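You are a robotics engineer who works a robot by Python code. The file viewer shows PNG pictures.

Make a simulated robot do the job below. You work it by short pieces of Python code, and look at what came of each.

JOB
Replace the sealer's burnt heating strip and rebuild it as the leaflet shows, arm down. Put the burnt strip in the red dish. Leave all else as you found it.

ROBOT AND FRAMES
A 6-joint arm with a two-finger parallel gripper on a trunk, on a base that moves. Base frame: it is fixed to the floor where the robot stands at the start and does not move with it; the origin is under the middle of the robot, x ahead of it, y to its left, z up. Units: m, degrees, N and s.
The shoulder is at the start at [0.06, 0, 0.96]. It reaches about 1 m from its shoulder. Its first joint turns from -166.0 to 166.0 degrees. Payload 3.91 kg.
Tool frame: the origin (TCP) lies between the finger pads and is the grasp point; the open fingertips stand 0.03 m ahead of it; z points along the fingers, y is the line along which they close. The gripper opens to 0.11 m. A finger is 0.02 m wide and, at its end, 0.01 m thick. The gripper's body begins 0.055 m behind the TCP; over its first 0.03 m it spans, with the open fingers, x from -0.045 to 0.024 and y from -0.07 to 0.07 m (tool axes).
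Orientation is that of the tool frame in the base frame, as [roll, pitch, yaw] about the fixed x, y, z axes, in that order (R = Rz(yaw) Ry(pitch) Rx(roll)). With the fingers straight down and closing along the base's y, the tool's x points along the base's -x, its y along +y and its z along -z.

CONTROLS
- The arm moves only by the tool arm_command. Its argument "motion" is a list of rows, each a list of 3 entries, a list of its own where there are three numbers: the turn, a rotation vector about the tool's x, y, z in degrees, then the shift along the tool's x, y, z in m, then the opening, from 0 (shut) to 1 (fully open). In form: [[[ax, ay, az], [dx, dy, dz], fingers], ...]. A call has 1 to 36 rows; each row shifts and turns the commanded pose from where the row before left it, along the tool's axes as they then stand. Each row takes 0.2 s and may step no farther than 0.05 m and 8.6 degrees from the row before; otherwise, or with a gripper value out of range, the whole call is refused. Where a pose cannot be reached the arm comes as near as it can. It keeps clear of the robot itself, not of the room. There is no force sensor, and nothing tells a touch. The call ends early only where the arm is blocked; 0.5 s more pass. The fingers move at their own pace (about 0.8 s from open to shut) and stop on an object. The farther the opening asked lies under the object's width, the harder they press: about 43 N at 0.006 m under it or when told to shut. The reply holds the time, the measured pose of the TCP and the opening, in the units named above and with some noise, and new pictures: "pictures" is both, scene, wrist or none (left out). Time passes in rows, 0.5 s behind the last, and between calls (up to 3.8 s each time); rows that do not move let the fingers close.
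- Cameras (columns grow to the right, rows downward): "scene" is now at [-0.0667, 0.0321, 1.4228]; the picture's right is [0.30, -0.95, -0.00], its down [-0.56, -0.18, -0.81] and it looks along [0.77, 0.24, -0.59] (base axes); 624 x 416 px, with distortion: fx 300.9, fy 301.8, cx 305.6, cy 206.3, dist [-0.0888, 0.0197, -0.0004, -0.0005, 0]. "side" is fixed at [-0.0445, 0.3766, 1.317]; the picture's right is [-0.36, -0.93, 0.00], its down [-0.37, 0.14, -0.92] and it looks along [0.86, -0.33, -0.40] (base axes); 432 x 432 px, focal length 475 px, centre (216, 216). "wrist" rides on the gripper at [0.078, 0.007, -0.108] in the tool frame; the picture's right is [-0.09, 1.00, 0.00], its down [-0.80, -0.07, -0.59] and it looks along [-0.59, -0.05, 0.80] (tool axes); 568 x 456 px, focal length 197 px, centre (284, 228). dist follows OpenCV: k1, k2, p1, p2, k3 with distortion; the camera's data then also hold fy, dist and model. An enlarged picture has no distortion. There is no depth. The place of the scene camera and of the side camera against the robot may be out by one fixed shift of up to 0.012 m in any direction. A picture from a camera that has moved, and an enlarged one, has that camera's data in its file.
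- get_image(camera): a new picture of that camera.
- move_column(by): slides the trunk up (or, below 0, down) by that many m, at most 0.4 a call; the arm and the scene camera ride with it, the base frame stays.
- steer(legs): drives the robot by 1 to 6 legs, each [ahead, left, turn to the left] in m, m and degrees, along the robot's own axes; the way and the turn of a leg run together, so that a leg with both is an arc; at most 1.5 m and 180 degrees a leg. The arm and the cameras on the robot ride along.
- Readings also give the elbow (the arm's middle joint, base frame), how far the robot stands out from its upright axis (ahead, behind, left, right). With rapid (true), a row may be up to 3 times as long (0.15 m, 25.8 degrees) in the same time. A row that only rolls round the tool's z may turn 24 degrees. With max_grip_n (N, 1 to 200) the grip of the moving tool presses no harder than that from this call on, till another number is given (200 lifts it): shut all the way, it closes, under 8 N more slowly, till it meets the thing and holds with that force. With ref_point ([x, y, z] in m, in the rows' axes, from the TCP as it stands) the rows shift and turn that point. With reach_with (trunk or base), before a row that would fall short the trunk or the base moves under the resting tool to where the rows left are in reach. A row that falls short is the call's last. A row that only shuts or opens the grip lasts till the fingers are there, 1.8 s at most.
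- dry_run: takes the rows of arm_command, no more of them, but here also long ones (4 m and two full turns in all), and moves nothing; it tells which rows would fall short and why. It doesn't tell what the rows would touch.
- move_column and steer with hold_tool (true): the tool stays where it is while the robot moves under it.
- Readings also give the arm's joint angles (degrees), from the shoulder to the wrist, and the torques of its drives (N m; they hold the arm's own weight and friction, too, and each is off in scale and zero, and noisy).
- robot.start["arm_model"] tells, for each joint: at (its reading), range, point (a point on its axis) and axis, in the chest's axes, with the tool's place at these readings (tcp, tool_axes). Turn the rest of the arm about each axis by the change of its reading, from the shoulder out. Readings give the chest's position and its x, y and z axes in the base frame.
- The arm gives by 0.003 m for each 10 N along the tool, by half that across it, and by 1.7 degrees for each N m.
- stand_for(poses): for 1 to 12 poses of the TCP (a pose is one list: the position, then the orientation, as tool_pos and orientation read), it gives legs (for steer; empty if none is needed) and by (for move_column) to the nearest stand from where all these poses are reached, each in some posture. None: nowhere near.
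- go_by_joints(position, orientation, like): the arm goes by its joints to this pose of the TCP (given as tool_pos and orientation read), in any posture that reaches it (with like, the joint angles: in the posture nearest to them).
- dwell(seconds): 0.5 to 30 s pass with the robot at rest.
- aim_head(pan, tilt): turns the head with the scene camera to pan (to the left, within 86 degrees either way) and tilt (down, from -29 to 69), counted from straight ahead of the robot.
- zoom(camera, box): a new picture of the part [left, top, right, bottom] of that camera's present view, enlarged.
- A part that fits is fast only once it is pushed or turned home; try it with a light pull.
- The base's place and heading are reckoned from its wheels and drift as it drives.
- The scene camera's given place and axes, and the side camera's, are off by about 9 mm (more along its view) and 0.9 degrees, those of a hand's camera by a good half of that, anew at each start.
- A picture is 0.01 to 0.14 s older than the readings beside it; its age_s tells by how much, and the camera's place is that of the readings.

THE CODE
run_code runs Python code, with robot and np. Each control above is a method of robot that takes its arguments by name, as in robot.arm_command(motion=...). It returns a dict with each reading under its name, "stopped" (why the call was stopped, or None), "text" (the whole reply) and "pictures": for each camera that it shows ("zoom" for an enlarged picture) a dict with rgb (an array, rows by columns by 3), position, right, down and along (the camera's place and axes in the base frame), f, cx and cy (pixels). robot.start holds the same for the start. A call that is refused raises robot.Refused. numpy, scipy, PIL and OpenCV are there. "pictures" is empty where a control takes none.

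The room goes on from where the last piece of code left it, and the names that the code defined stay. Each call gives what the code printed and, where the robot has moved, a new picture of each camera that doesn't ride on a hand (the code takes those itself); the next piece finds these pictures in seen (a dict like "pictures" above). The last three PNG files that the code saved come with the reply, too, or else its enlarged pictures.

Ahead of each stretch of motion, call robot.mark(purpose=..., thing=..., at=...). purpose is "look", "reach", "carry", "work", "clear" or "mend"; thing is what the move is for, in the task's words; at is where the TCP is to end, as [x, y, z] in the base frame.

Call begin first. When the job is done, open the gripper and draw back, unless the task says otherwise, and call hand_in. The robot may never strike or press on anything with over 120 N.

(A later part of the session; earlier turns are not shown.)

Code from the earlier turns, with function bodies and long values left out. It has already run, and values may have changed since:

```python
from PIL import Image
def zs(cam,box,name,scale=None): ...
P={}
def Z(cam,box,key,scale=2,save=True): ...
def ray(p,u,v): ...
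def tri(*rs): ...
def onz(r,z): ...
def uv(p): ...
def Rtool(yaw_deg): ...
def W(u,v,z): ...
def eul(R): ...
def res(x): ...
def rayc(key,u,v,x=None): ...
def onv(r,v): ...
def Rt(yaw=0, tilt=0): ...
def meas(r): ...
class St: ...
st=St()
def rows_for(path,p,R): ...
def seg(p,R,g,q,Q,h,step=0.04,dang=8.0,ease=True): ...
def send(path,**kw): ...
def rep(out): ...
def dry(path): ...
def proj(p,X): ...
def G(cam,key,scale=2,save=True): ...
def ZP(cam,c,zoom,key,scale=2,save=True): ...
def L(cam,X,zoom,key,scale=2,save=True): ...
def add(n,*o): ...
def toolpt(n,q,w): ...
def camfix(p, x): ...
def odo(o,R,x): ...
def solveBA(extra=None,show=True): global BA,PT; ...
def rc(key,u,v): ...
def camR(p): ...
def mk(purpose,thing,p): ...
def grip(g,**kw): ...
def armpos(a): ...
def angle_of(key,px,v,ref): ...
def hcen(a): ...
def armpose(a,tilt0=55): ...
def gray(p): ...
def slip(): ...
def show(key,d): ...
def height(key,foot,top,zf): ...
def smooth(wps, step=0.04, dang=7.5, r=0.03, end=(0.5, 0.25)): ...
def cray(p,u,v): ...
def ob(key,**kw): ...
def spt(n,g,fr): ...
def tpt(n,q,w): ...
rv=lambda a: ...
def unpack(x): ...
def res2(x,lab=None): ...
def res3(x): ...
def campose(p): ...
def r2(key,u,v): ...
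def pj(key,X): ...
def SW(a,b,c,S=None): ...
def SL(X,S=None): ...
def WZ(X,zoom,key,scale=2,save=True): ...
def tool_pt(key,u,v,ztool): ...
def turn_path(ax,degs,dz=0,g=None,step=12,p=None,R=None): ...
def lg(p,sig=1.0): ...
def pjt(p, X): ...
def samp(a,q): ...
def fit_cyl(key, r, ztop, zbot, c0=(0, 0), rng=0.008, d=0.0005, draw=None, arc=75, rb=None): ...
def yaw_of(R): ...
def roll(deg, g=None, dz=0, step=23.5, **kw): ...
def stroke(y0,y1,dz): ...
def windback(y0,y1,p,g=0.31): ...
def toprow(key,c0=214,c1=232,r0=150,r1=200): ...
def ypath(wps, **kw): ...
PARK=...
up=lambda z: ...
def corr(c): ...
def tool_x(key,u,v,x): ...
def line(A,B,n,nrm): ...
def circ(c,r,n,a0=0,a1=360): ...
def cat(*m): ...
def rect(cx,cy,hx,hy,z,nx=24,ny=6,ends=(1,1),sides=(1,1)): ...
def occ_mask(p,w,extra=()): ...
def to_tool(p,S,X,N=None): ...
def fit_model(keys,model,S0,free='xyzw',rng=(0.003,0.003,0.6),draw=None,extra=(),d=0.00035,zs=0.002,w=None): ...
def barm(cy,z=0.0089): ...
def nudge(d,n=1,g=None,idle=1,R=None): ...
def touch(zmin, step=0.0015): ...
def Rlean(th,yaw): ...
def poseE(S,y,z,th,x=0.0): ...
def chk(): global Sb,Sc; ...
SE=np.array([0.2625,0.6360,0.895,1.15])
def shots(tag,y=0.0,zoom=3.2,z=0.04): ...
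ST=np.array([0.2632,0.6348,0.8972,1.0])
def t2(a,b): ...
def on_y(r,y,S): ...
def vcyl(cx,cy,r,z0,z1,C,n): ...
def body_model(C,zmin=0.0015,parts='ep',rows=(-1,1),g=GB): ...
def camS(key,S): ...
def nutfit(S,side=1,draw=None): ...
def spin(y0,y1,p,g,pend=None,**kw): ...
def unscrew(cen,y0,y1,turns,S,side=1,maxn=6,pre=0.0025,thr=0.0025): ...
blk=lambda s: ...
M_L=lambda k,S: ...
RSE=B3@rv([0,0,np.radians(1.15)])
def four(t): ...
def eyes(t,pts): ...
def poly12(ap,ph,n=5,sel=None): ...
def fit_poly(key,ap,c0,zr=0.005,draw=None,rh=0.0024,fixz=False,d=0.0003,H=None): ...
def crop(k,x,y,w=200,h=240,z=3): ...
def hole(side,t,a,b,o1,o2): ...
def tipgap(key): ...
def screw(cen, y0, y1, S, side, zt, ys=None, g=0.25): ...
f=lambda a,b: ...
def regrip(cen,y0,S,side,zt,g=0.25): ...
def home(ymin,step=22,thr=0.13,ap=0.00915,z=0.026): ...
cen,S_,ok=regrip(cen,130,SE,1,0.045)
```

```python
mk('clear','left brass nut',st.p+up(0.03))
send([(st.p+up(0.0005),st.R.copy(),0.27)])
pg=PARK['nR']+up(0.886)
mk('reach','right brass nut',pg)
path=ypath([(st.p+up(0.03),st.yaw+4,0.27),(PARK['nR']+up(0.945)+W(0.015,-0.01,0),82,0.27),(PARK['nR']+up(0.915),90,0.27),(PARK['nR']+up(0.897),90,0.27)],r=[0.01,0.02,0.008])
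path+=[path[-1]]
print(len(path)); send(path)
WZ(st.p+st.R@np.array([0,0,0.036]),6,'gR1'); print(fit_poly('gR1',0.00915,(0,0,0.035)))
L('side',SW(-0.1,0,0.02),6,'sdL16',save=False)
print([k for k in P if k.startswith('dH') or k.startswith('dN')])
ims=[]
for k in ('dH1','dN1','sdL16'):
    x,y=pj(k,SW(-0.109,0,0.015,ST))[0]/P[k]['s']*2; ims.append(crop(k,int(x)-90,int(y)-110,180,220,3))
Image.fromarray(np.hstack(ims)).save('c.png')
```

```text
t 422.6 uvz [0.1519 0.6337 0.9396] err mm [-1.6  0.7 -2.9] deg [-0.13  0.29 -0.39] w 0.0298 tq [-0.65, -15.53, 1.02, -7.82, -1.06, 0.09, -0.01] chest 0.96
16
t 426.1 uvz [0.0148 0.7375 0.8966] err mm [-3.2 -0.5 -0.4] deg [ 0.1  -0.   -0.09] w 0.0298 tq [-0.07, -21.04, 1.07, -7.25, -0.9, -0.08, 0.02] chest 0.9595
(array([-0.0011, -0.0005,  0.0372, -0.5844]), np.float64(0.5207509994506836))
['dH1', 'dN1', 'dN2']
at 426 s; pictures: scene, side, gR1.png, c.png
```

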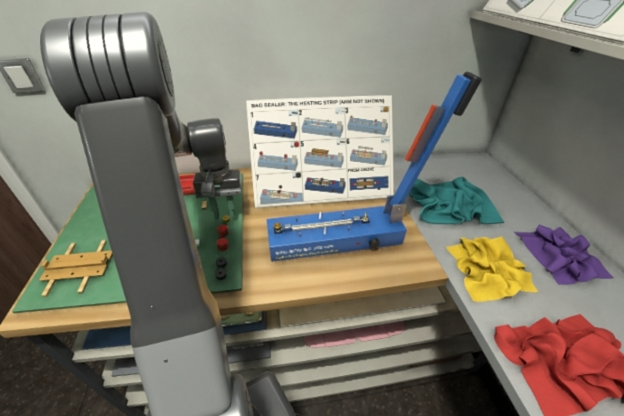

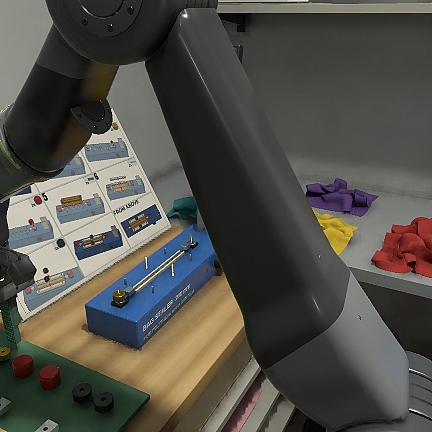

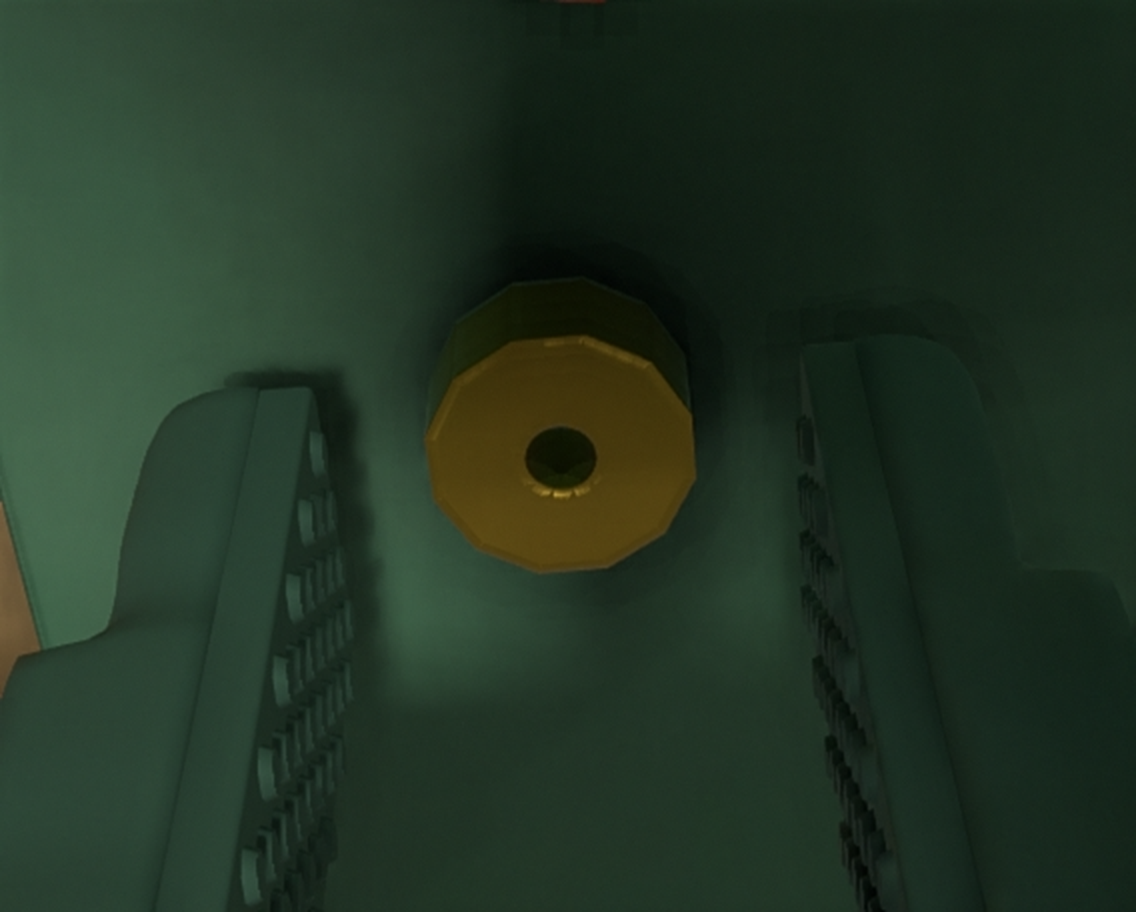

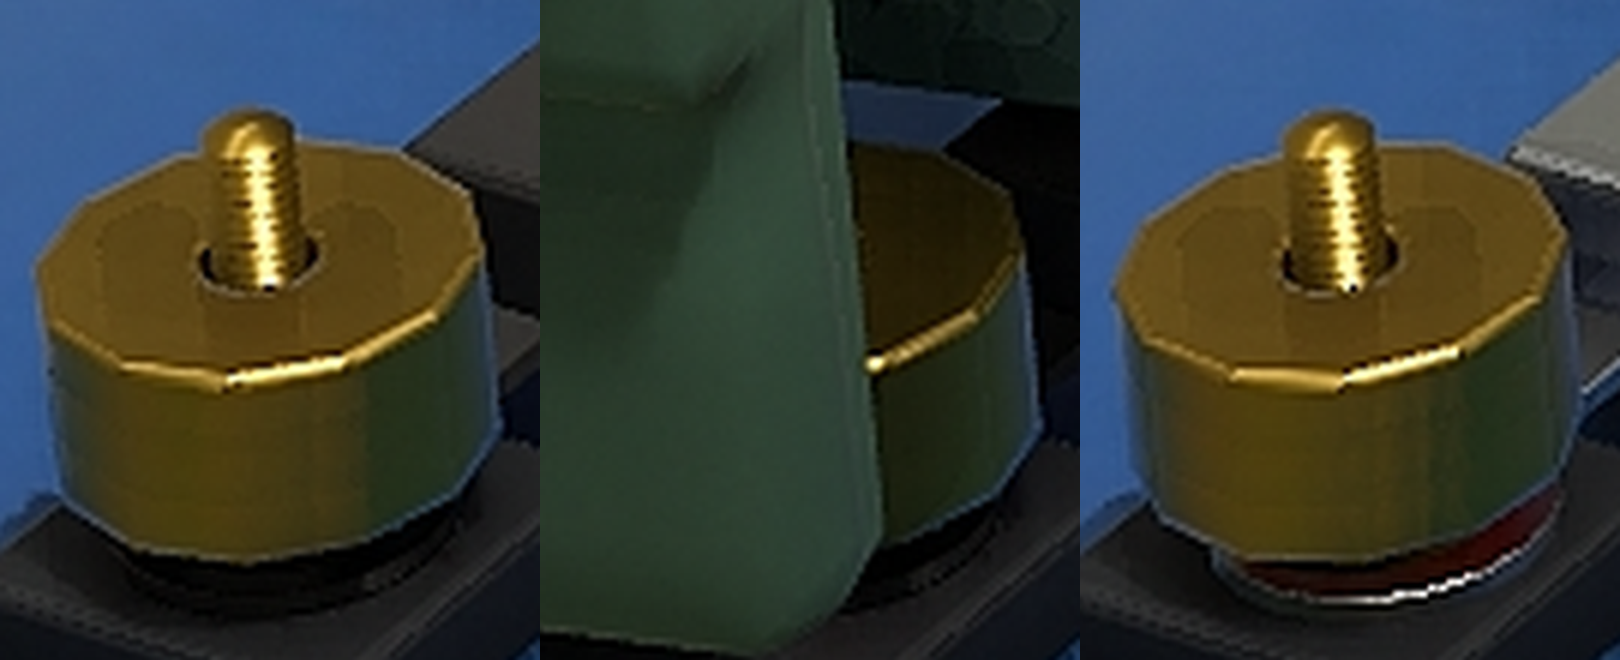

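```python
pg=st.p+st.R@np.array([-0.0009,-0.0005,0.0110])
send([(pg+up(0.006),Rt(90),0.27),(pg+up(0.001),Rt(90),0.27),(pg,Rt(90),0.27),(pg,Rt(90),0)],max_grip_n=22); st.yaw=90
WZ(st.p+st.R@np.array([0,0,0.03]),6,'gR2'); print(fit_poly('gR2',0.00915,(0,0,0.0255)))
```

```text
t 427.9 uvz [0.0153 0.739  0.8856] err mm [-3.2  0.1 -0.4] deg [-0.1   0.   -0.09] w 0.0178 tq [-0.57, -20.97, 0.95, -7.64, -0.92, 0.09, 0.0] chest 0.9595
(array([-0.0002,  0.    ,  0.0247, -0.58  ]), np.float64(0.5008274912834167))
at 428 s; pictures: scene, side, gR2.png
```

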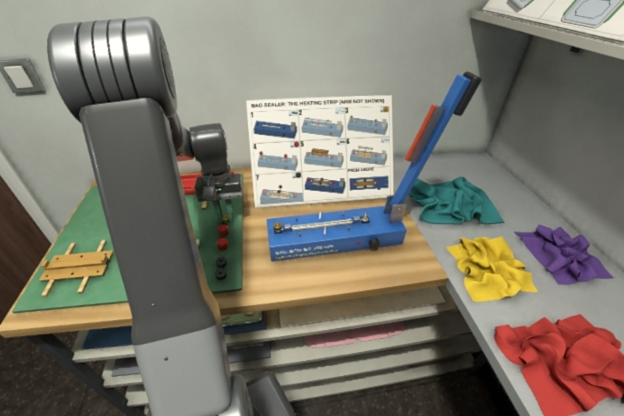

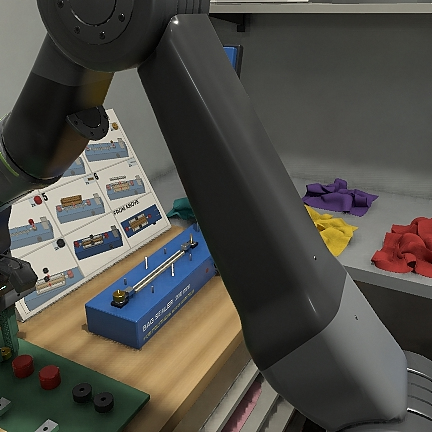

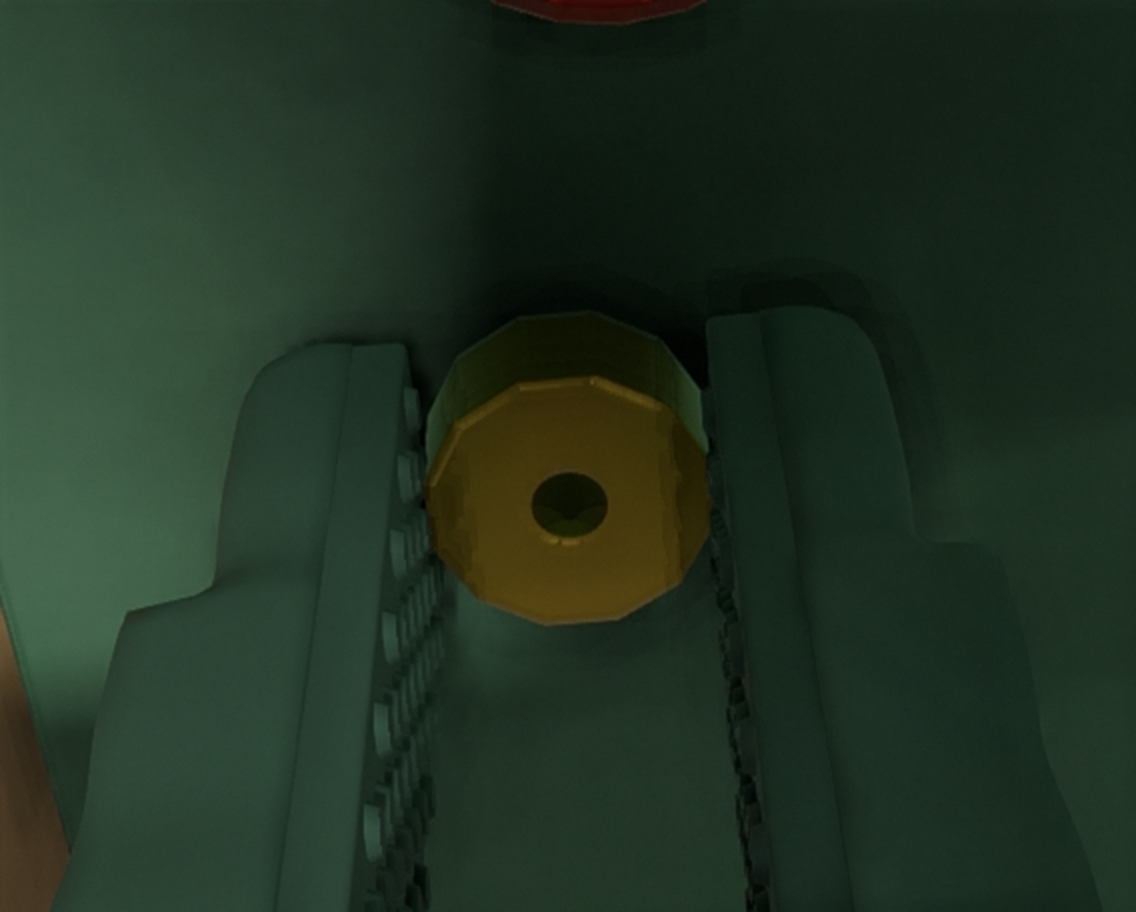

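```python
cR=W(0.3736,0.6390,0.9412)
mk('carry','right brass nut',cR)
path=ypath([(st.p+up(0.06),92,0),(W(0.10,0.69,0.972),100,0),(W(0.355,0.641,0.976),132,0),(cR+up(0.026),136,0),(cR+up(0.018),136,0)],r=[0.03,0.04,0.012,0.004])
path+=[path[-1]]
print(len(path)); send(path)
S_,q=nutfit(SE,-1,draw='f.png')
WZ(st.p+st.R@np.array([0,0,0.04]),6,'hR1'); L('side',SW(0.1,0,0.02),6,'sdR8',save=False);L('scene',SW(0.1,0,0.02),6,'scR8',save=False)
Image.fromarray(np.hstack([crop('sdR8',334,200),crop('scR8',500,260)])).save('c.png')
```

```text
15
t 431.4 uvz [0.3727 0.6389 0.9585] err mm [-0.9 -0.1 -0.7] deg [ 0.07  0.07 -0.09] w 0.0177 tq [-0.66, -21.76, 1.0, -8.36, -1.07, 0.09, 0.09] chest 0.9601
fit [0.2635 0.6356 0.8963 1.0198] 0.383 tool [0.1102 0.0014 0.0629]
at 431 s; pictures: scene, side, f.png, hR1.png, c.png
```

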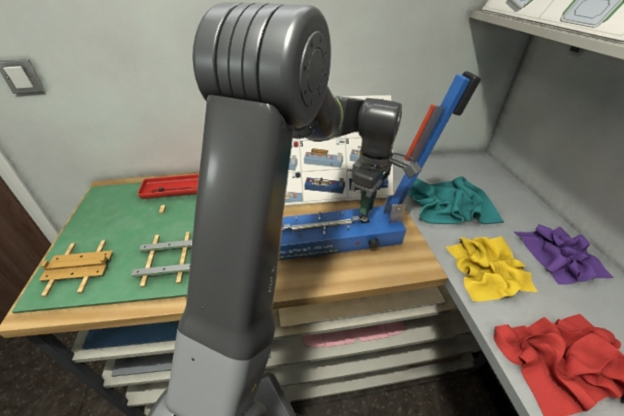

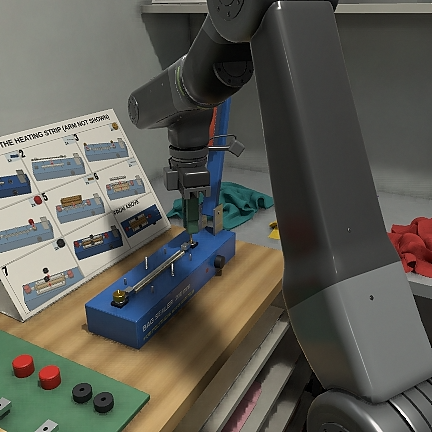

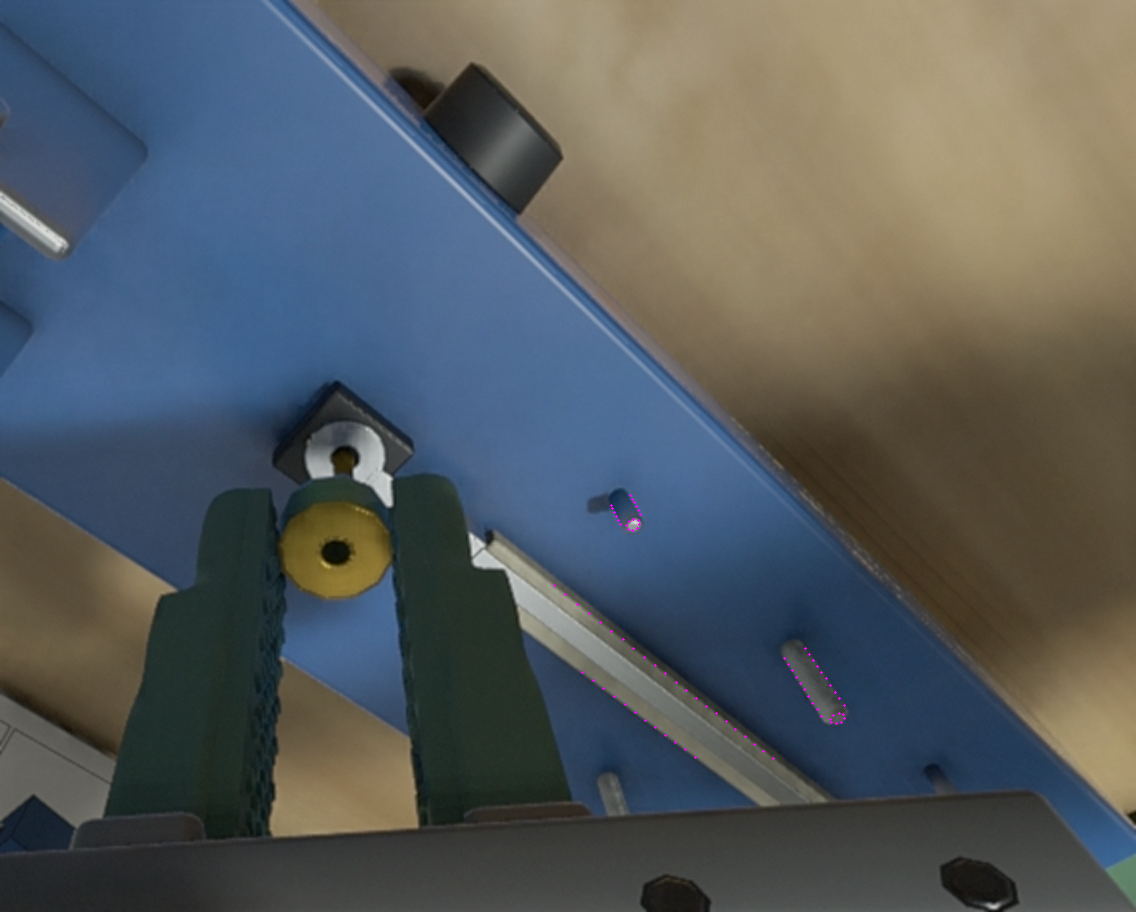

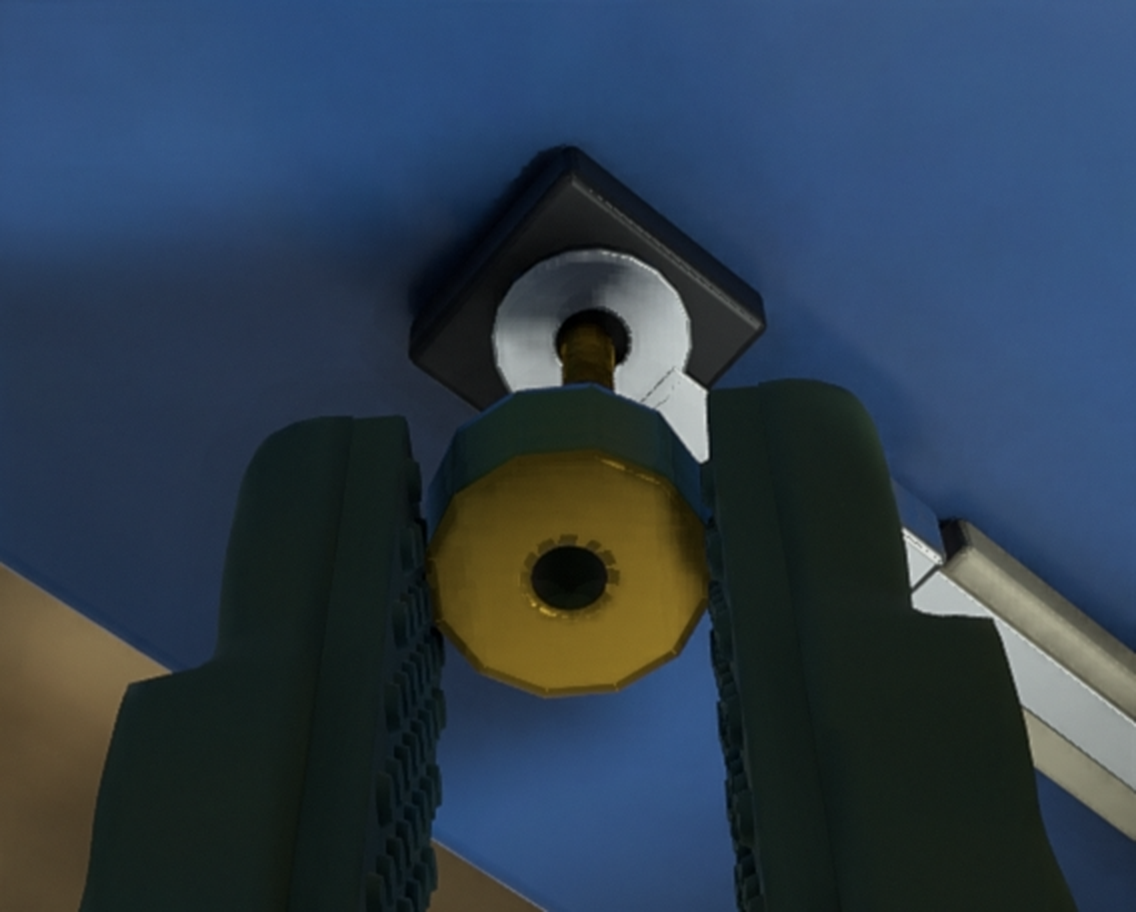

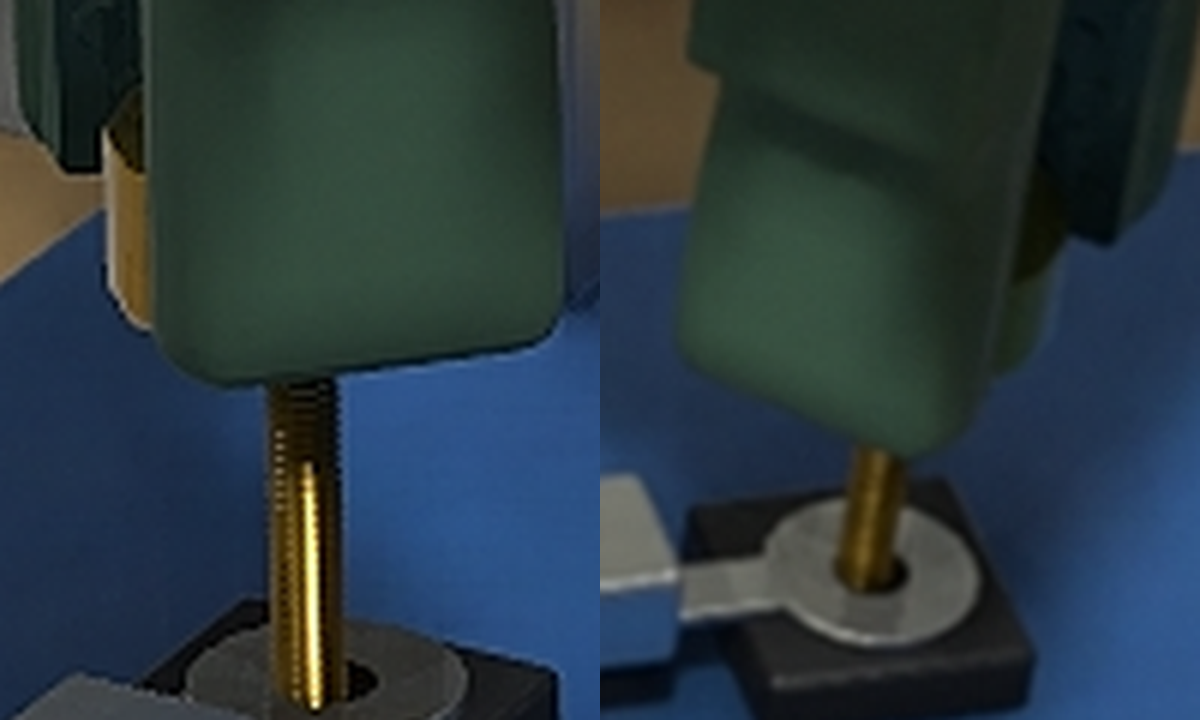

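```python
A=tool_pt('hR1',410,356,0.058);B=tool_pt('hR1',767,322,0.058); c=(A+B)/2; n=tool_pt('hR1',569.5,577,0.0247); print(c,n,np.linalg.norm(A-B))
d1=RSE.T@st.R@np.r_[(c-n)[:2],0]; d2=np.array([0.1091,-0.0001,0])-q-RSE.T@st.R@np.r_[n[:2],0]; print(d1,d2)
d=(d1+d2)/2; p=st.p+RSE@np.array([d[0],d[1],-0.0012])
send([((st.p+p)/2,st.R,0),(p,st.R,0),(p,st.R,0)])
S_,q=nutfit(SE,-1)
WZ(st.p+st.R@np.array([0,0,0.04]),6,'hR2'); L('side',SW(0.1,0,0.02),6,'sdR9',save=False);L('scene',SW(0.1,0,0.02),6,'scR9',save=False)
Image.fromarray(np.hstack([crop('sdR9',334,200),crop('scR9',500,260)])).save('c.png')
```

```text
[0.0004 0.0016 0.058 ] [-0.0001 -0.      0.0247] 0.027032016534688088
[-0.0008 -0.0015  0.    ] [-0.001  -0.0016 -0.0629]
t 432.1 uvz [0.3711 0.6364 0.9568] err mm [-1.7 -1.1 -1.2] deg [ 0.07  0.07 -0.09] w 0.0177 tq [-0.28, -21.03, 1.03, -8.84, -1.11, 0.1, 0.03] chest 0.9601
fit [0.2636 0.6352 0.8959 1.0826] 0.385 tool [0.1091 0.0002 0.0621]
at 432 s; pictures: scene, side, hR2.png, c.png
```

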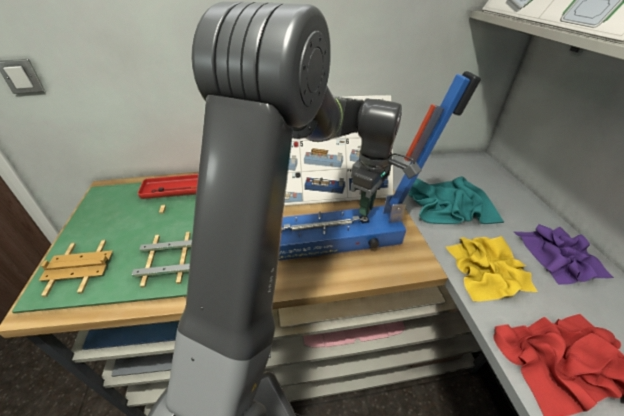

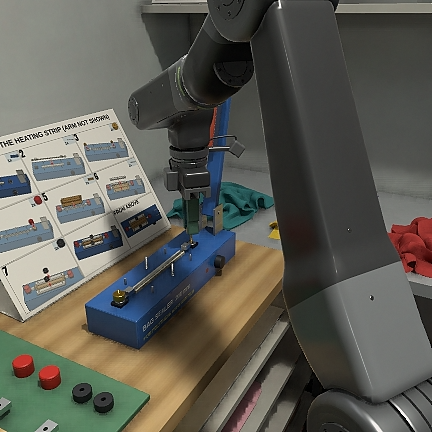

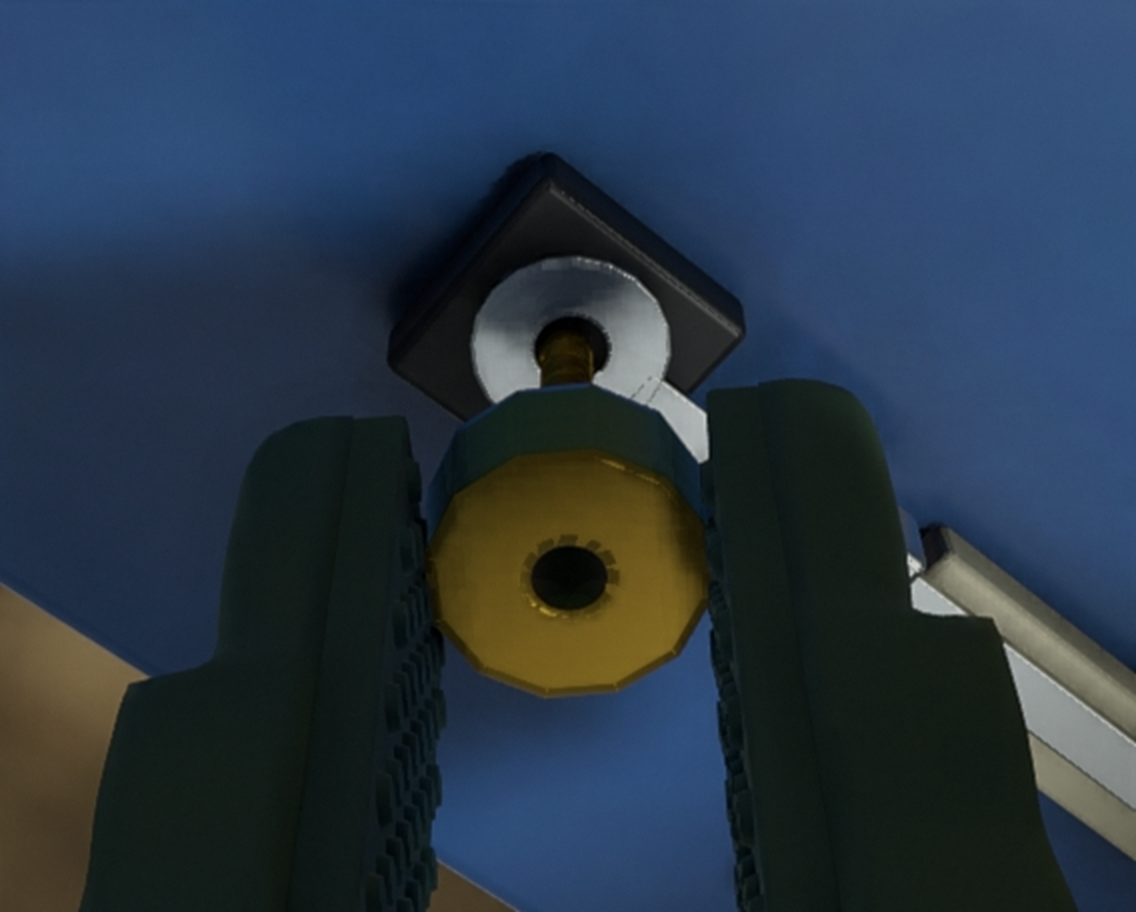

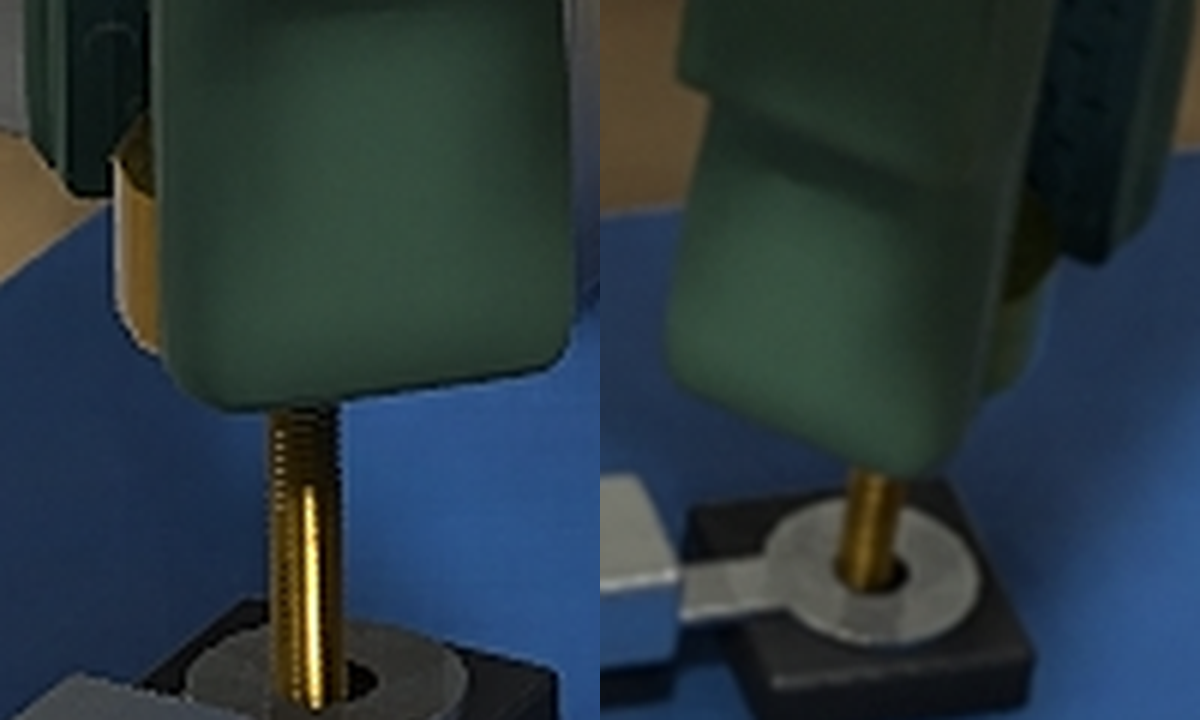

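```python
p=st.p+RSE@np.array([0,-0.0002,0])
send([(p+up(z),st.R,0) for z in (-0.001,-0.0025,-0.0045,-0.007,-0.009,-0.009)])
S_,q=nutfit(SE,-1)
WZ(st.p+st.R@np.array([0,0,0.04]),6,'hR3');
```

```text
t 433.4 uvz [0.3716 0.637  0.9487] err mm [-1.2 -0.2 -0.3] deg [ 0.14  0.   -0.09] w 0.0177 tq [0.98, -21.09, 1.01, -7.19, -1.38, 0.47, 0.01] chest 0.9601
fit [0.264  0.6358 0.8947 1.0354] 0.393 tool [ 0.1088 -0.0005  0.0543]
at 433 s; pictures: scene, side, hR3.png
```

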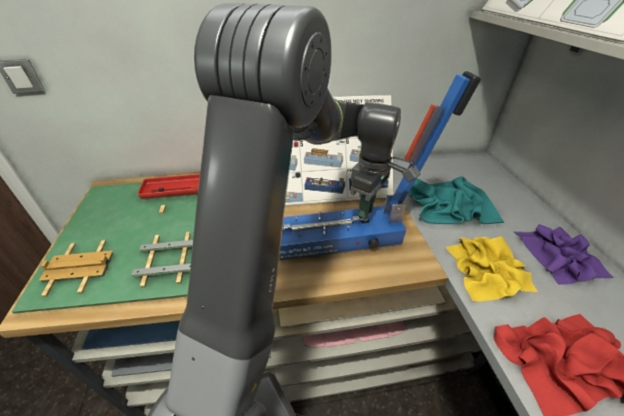

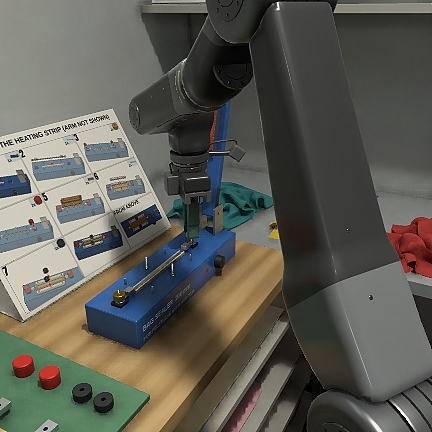

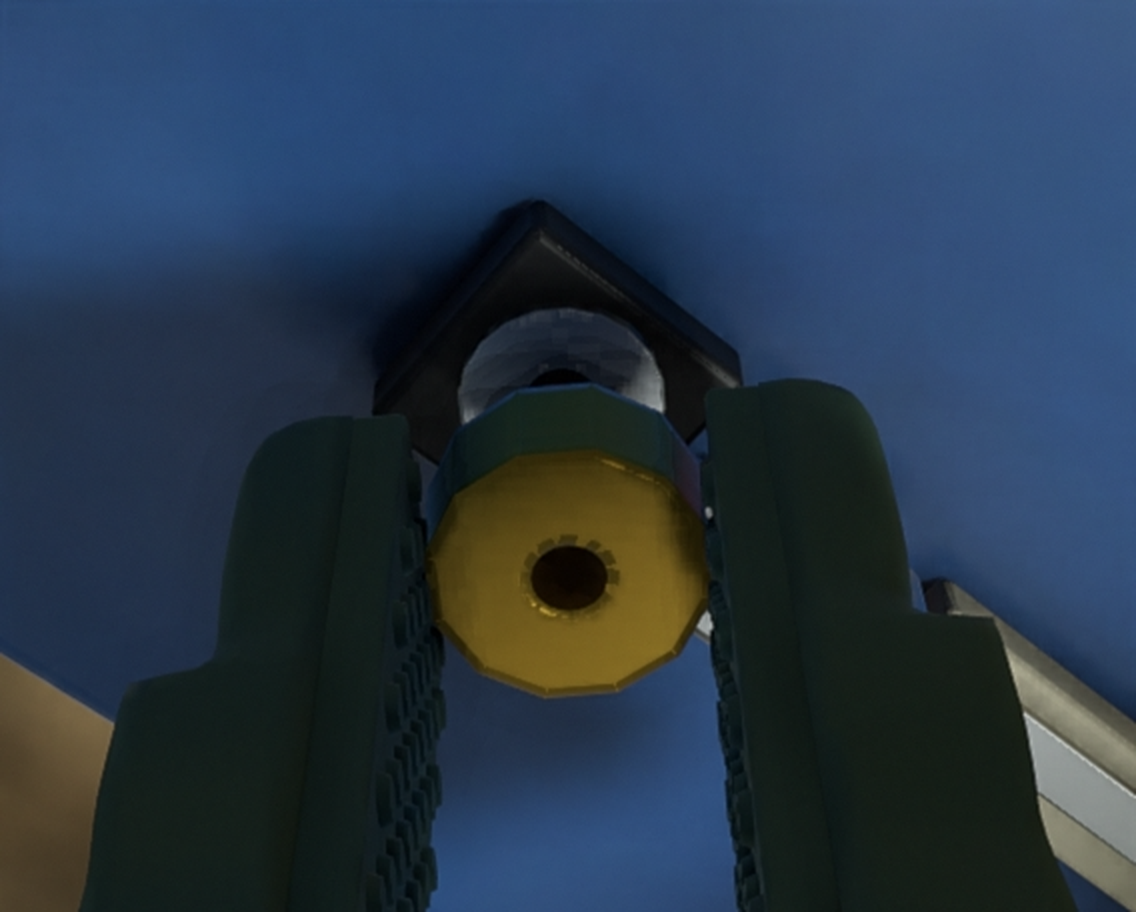

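```python
p=st.p+RSE@np.array([0.0003,0.0005,0]); dz=0.0454-q[2]
send([(p+up(z),st.R,0) for z in (dz*0.4,dz*0.8,dz,dz)])
S_,q=nutfit(SE,-1); print(uv(st.p))
WZ(st.p+st.R@np.array([0,0,0.03]),6,'hR4');
```

```text
t 434.4 uvz [0.3718 0.638  0.9393] err mm [-1.2  0.3 -0.8] deg [ 0.28  0.   -0.09] w 0.0177 tq [-0.39, -18.98, 0.96, -5.74, -0.98, 0.92, 0.04] chest 0.9601
fit [0.2636 0.6359 0.8949 1.0118] 0.4 tool [ 0.1094 -0.0001  0.0453]
[0.373  0.6378 0.9401]
at 434 s; pictures: scene, side, hR4.png
```

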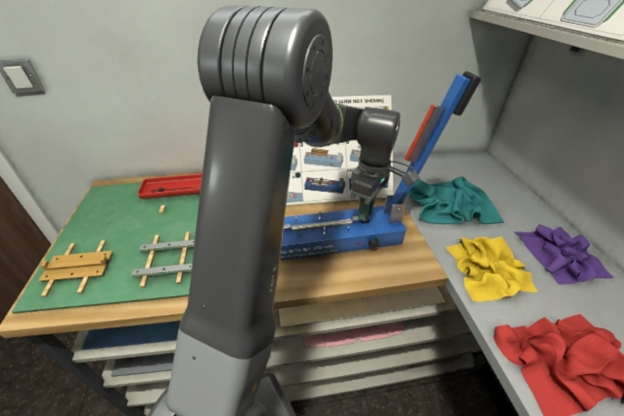

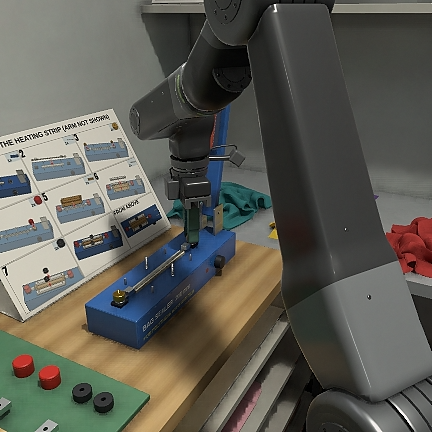

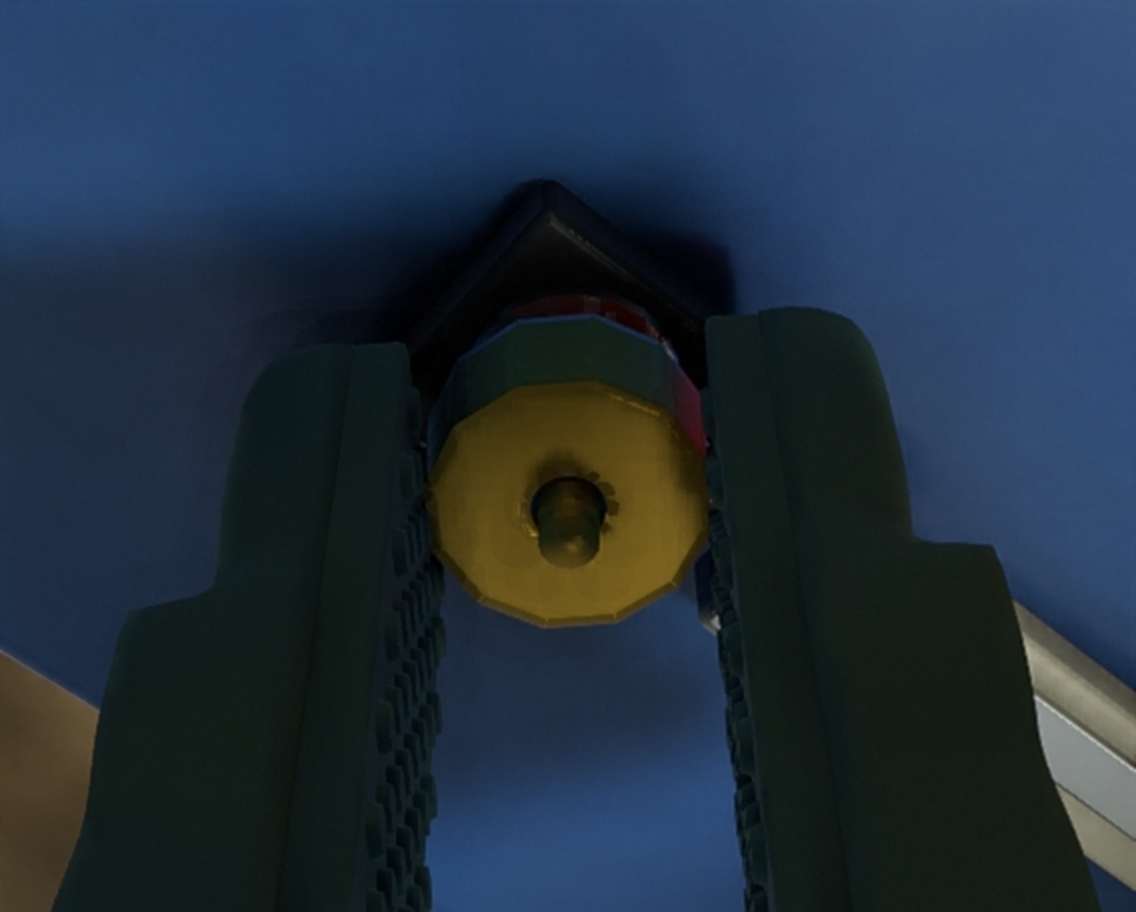

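```python
cen=st.p+RSE@np.array([0,0.0005,0])
mk('work','right brass nut',cen)
spin(136,-104,cen,0); st.yaw=-104
S_,q=nutfit(SE,-1)
WZ(st.p+st.R@np.array([0,0,0.03]),6,'tR1'); L('side',SW(0.1,0,0.02),6,'sdR13');
```

```text
t 437.2 uvz [0.3705 0.6386 0.9387] err mm [-2.6  0.4 -1.4] deg [-0.17  0.15 -0.09] w 0.0177 tq [-0.72, -20.11, 1.02, -7.18, -0.68, 0.28, 0.04] chest 0.9601
fit [0.2636 0.6369 0.8958 0.6126] 0.393 tool [0.1094 0.0002 0.0444]
at 437 s; pictures: scene, side, tR1.png, sdR13.png
```

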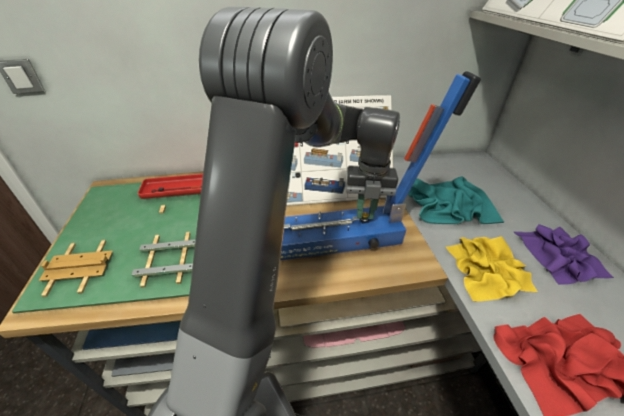

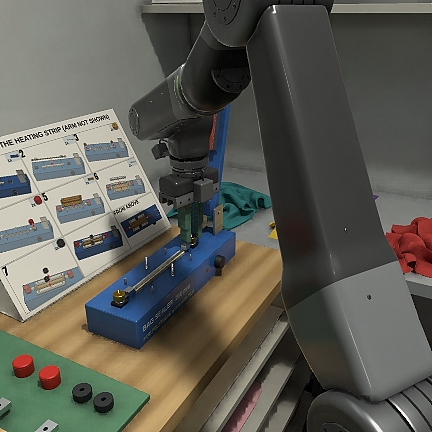

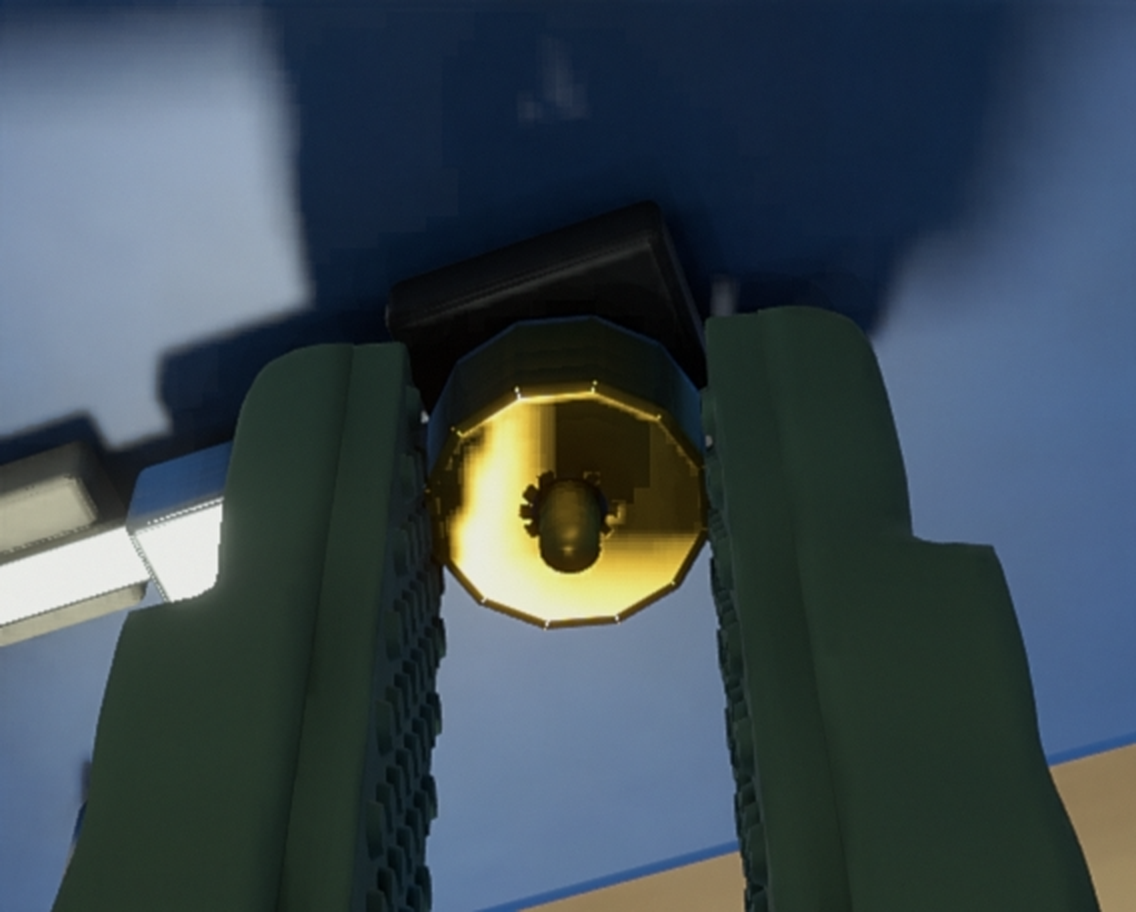

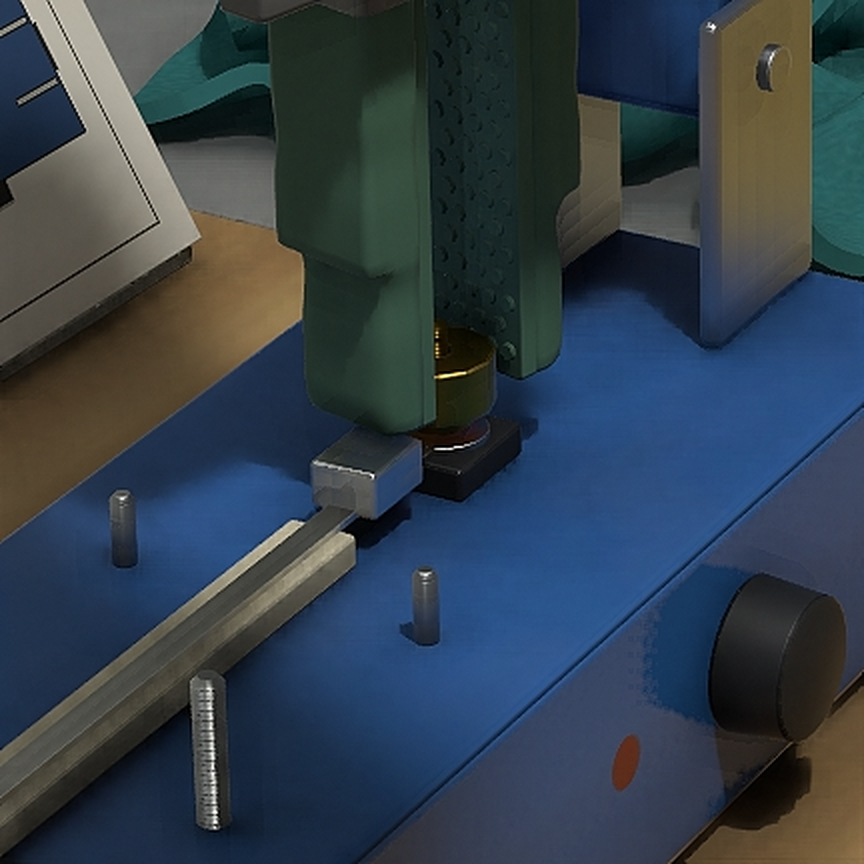

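```python
cen=cen+RSE@np.array([0,0,0.0009])
for i in range(3):
    cen,S_,ok=screw(cen,136,-104,SE,-1,0.0457)
    if not ok or st.last['stopped']: break
WZ(st.p+st.R@np.array([0,0,0.03]),6,'tR2'); L('side',SW(0.1,0,0.02),6,'sdR14');
```

```text
t 437.9 uvz [0.3704 0.6382 0.939 ] err mm [-2.6 -0.  -2.3] deg [-0.17  0.15 -0.09] w 0.0278 tq [-0.18, -20.75, 1.01, -8.54, -1.03, 0.07, -0.01] chest 0.9601
t 440.8 uvz [0.3717 0.6368 0.9383] err mm [-1.3 -1.5 -2.7] deg [-0.35  0.07 -0.19] w 0.0278 tq [-0.17, -21.07, 1.03, -8.5, -1.13, -0.06, 0.07] chest 0.9601
fit [0.2641 0.6362 0.8961 1.4514] 0.388 tool [ 0.109  -0.0007  0.0449]
t 441.9 uvz [0.3705 0.6374 0.9399] err mm [-2.5 -1.4 -1.9] deg [ 0.14  0.14 -0.09] w 0.0178 tq [0.67, -21.22, 1.01, -8.75, -1.3, 0.01, -0.01] chest 0.9601
fit [0.2649 0.6359 0.8964 1.0356] 0.402 tool [0.1082 0.001  0.0454]
t 444.7 uvz [0.3713 0.6366 0.9408] err mm [-1.7 -2.2 -1. ] deg [-0.1   0.02 -0.29] w 0.0176 tq [0.09, -23.28, 1.07, -10.26, -1.29, -0.82, 0.02] chest 0.9601
t 445.4 uvz [0.3694 0.6383 0.9427] err mm [-3.6 -0.5 -0.3] deg [-0.1   0.02 -0.39] w 0.0278 tq [-0.14, -21.03, 1.03, -8.41, -0.95, -0.05, -0.01] chest 0.9602
t 448.5 uvz [0.3717 0.6394 0.9395] err mm [-1.4  0.6 -2.3] deg [-0.21 -0.07  0.11] w 0.0278 tq [-0.49, -21.53, 0.98, -8.6, -1.01, 0.09, 0.05] chest 0.9601
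fit [0.264  0.6365 0.8969 0.8165] 0.379 tool [0.109  0.0007 0.045 ]
t 449.6 uvz [0.3719 0.6372 0.9414] err mm [-1.1 -1.1 -1.2] deg [-0.21 -0.07  0.01] w 0.0178 tq [-0.19, -21.9, 1.07, -6.8, -0.92, 0.65, 0.0] chest 0.9601
fit [0.2641 0.6367 0.8966 0.8466] 0.406 tool [0.109 0.    0.046]
t 452.4 uvz [0.3713 0.6393 0.9418] err mm [-1.7  1.  -0.8] deg [-0.02 -0.1  -0.29] w 0.0178 tq [-1.06, -22.75, 1.03, -8.89, -0.8, 0.42, 0.03] chest 0.96
t 453.3 uvz [0.3711 0.6383 0.9433] err mm [-1.9  0.  -0.5] deg [-0.22 -0.05 -0.19] w 0.0277 tq [-0.12, -20.78, 0.97, -8.49, -0.99, 0.0, -0.01] chest 0.9601
t 456.1 uvz [0.3696 0.6388 0.9431] err mm [-3.5  0.5  0.5] deg [-0.29  0.14  0.11] w 0.0277 tq [-0.6, -21.01, 1.0, -8.05, -1.11, -0.05, 0.09] chest 0.9601
fit [0.2644 0.6352 0.8954 1.2938] 0.392 tool [0.1087 0.0007 0.0472]
t 457.2 uvz [0.3711 0.6378 0.9393] err mm [-2.2 -0.  -1.8] deg [-0.    0.14 -0.09] w 0.0181 tq [0.51, -21.11, 0.99, -8.94, -1.46, -0.15, 0.0] chest 0.9601
fit [0.2644 0.6356 0.8962 0.9303] 0.407 tool [0.1089 0.0005 0.0449]
t 460.0 uvz [0.3722 0.6386 0.9399] err mm [-1.1  0.8 -1.2] deg [-0.17  0.15 -0.09] w 0.0178 tq [0.66, -21.41, 1.04, -9.46, -1.47, -0.14, 0.03] chest 0.9601
at 460 s; pictures: scene, side, tR2.png, sdR14.png
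```

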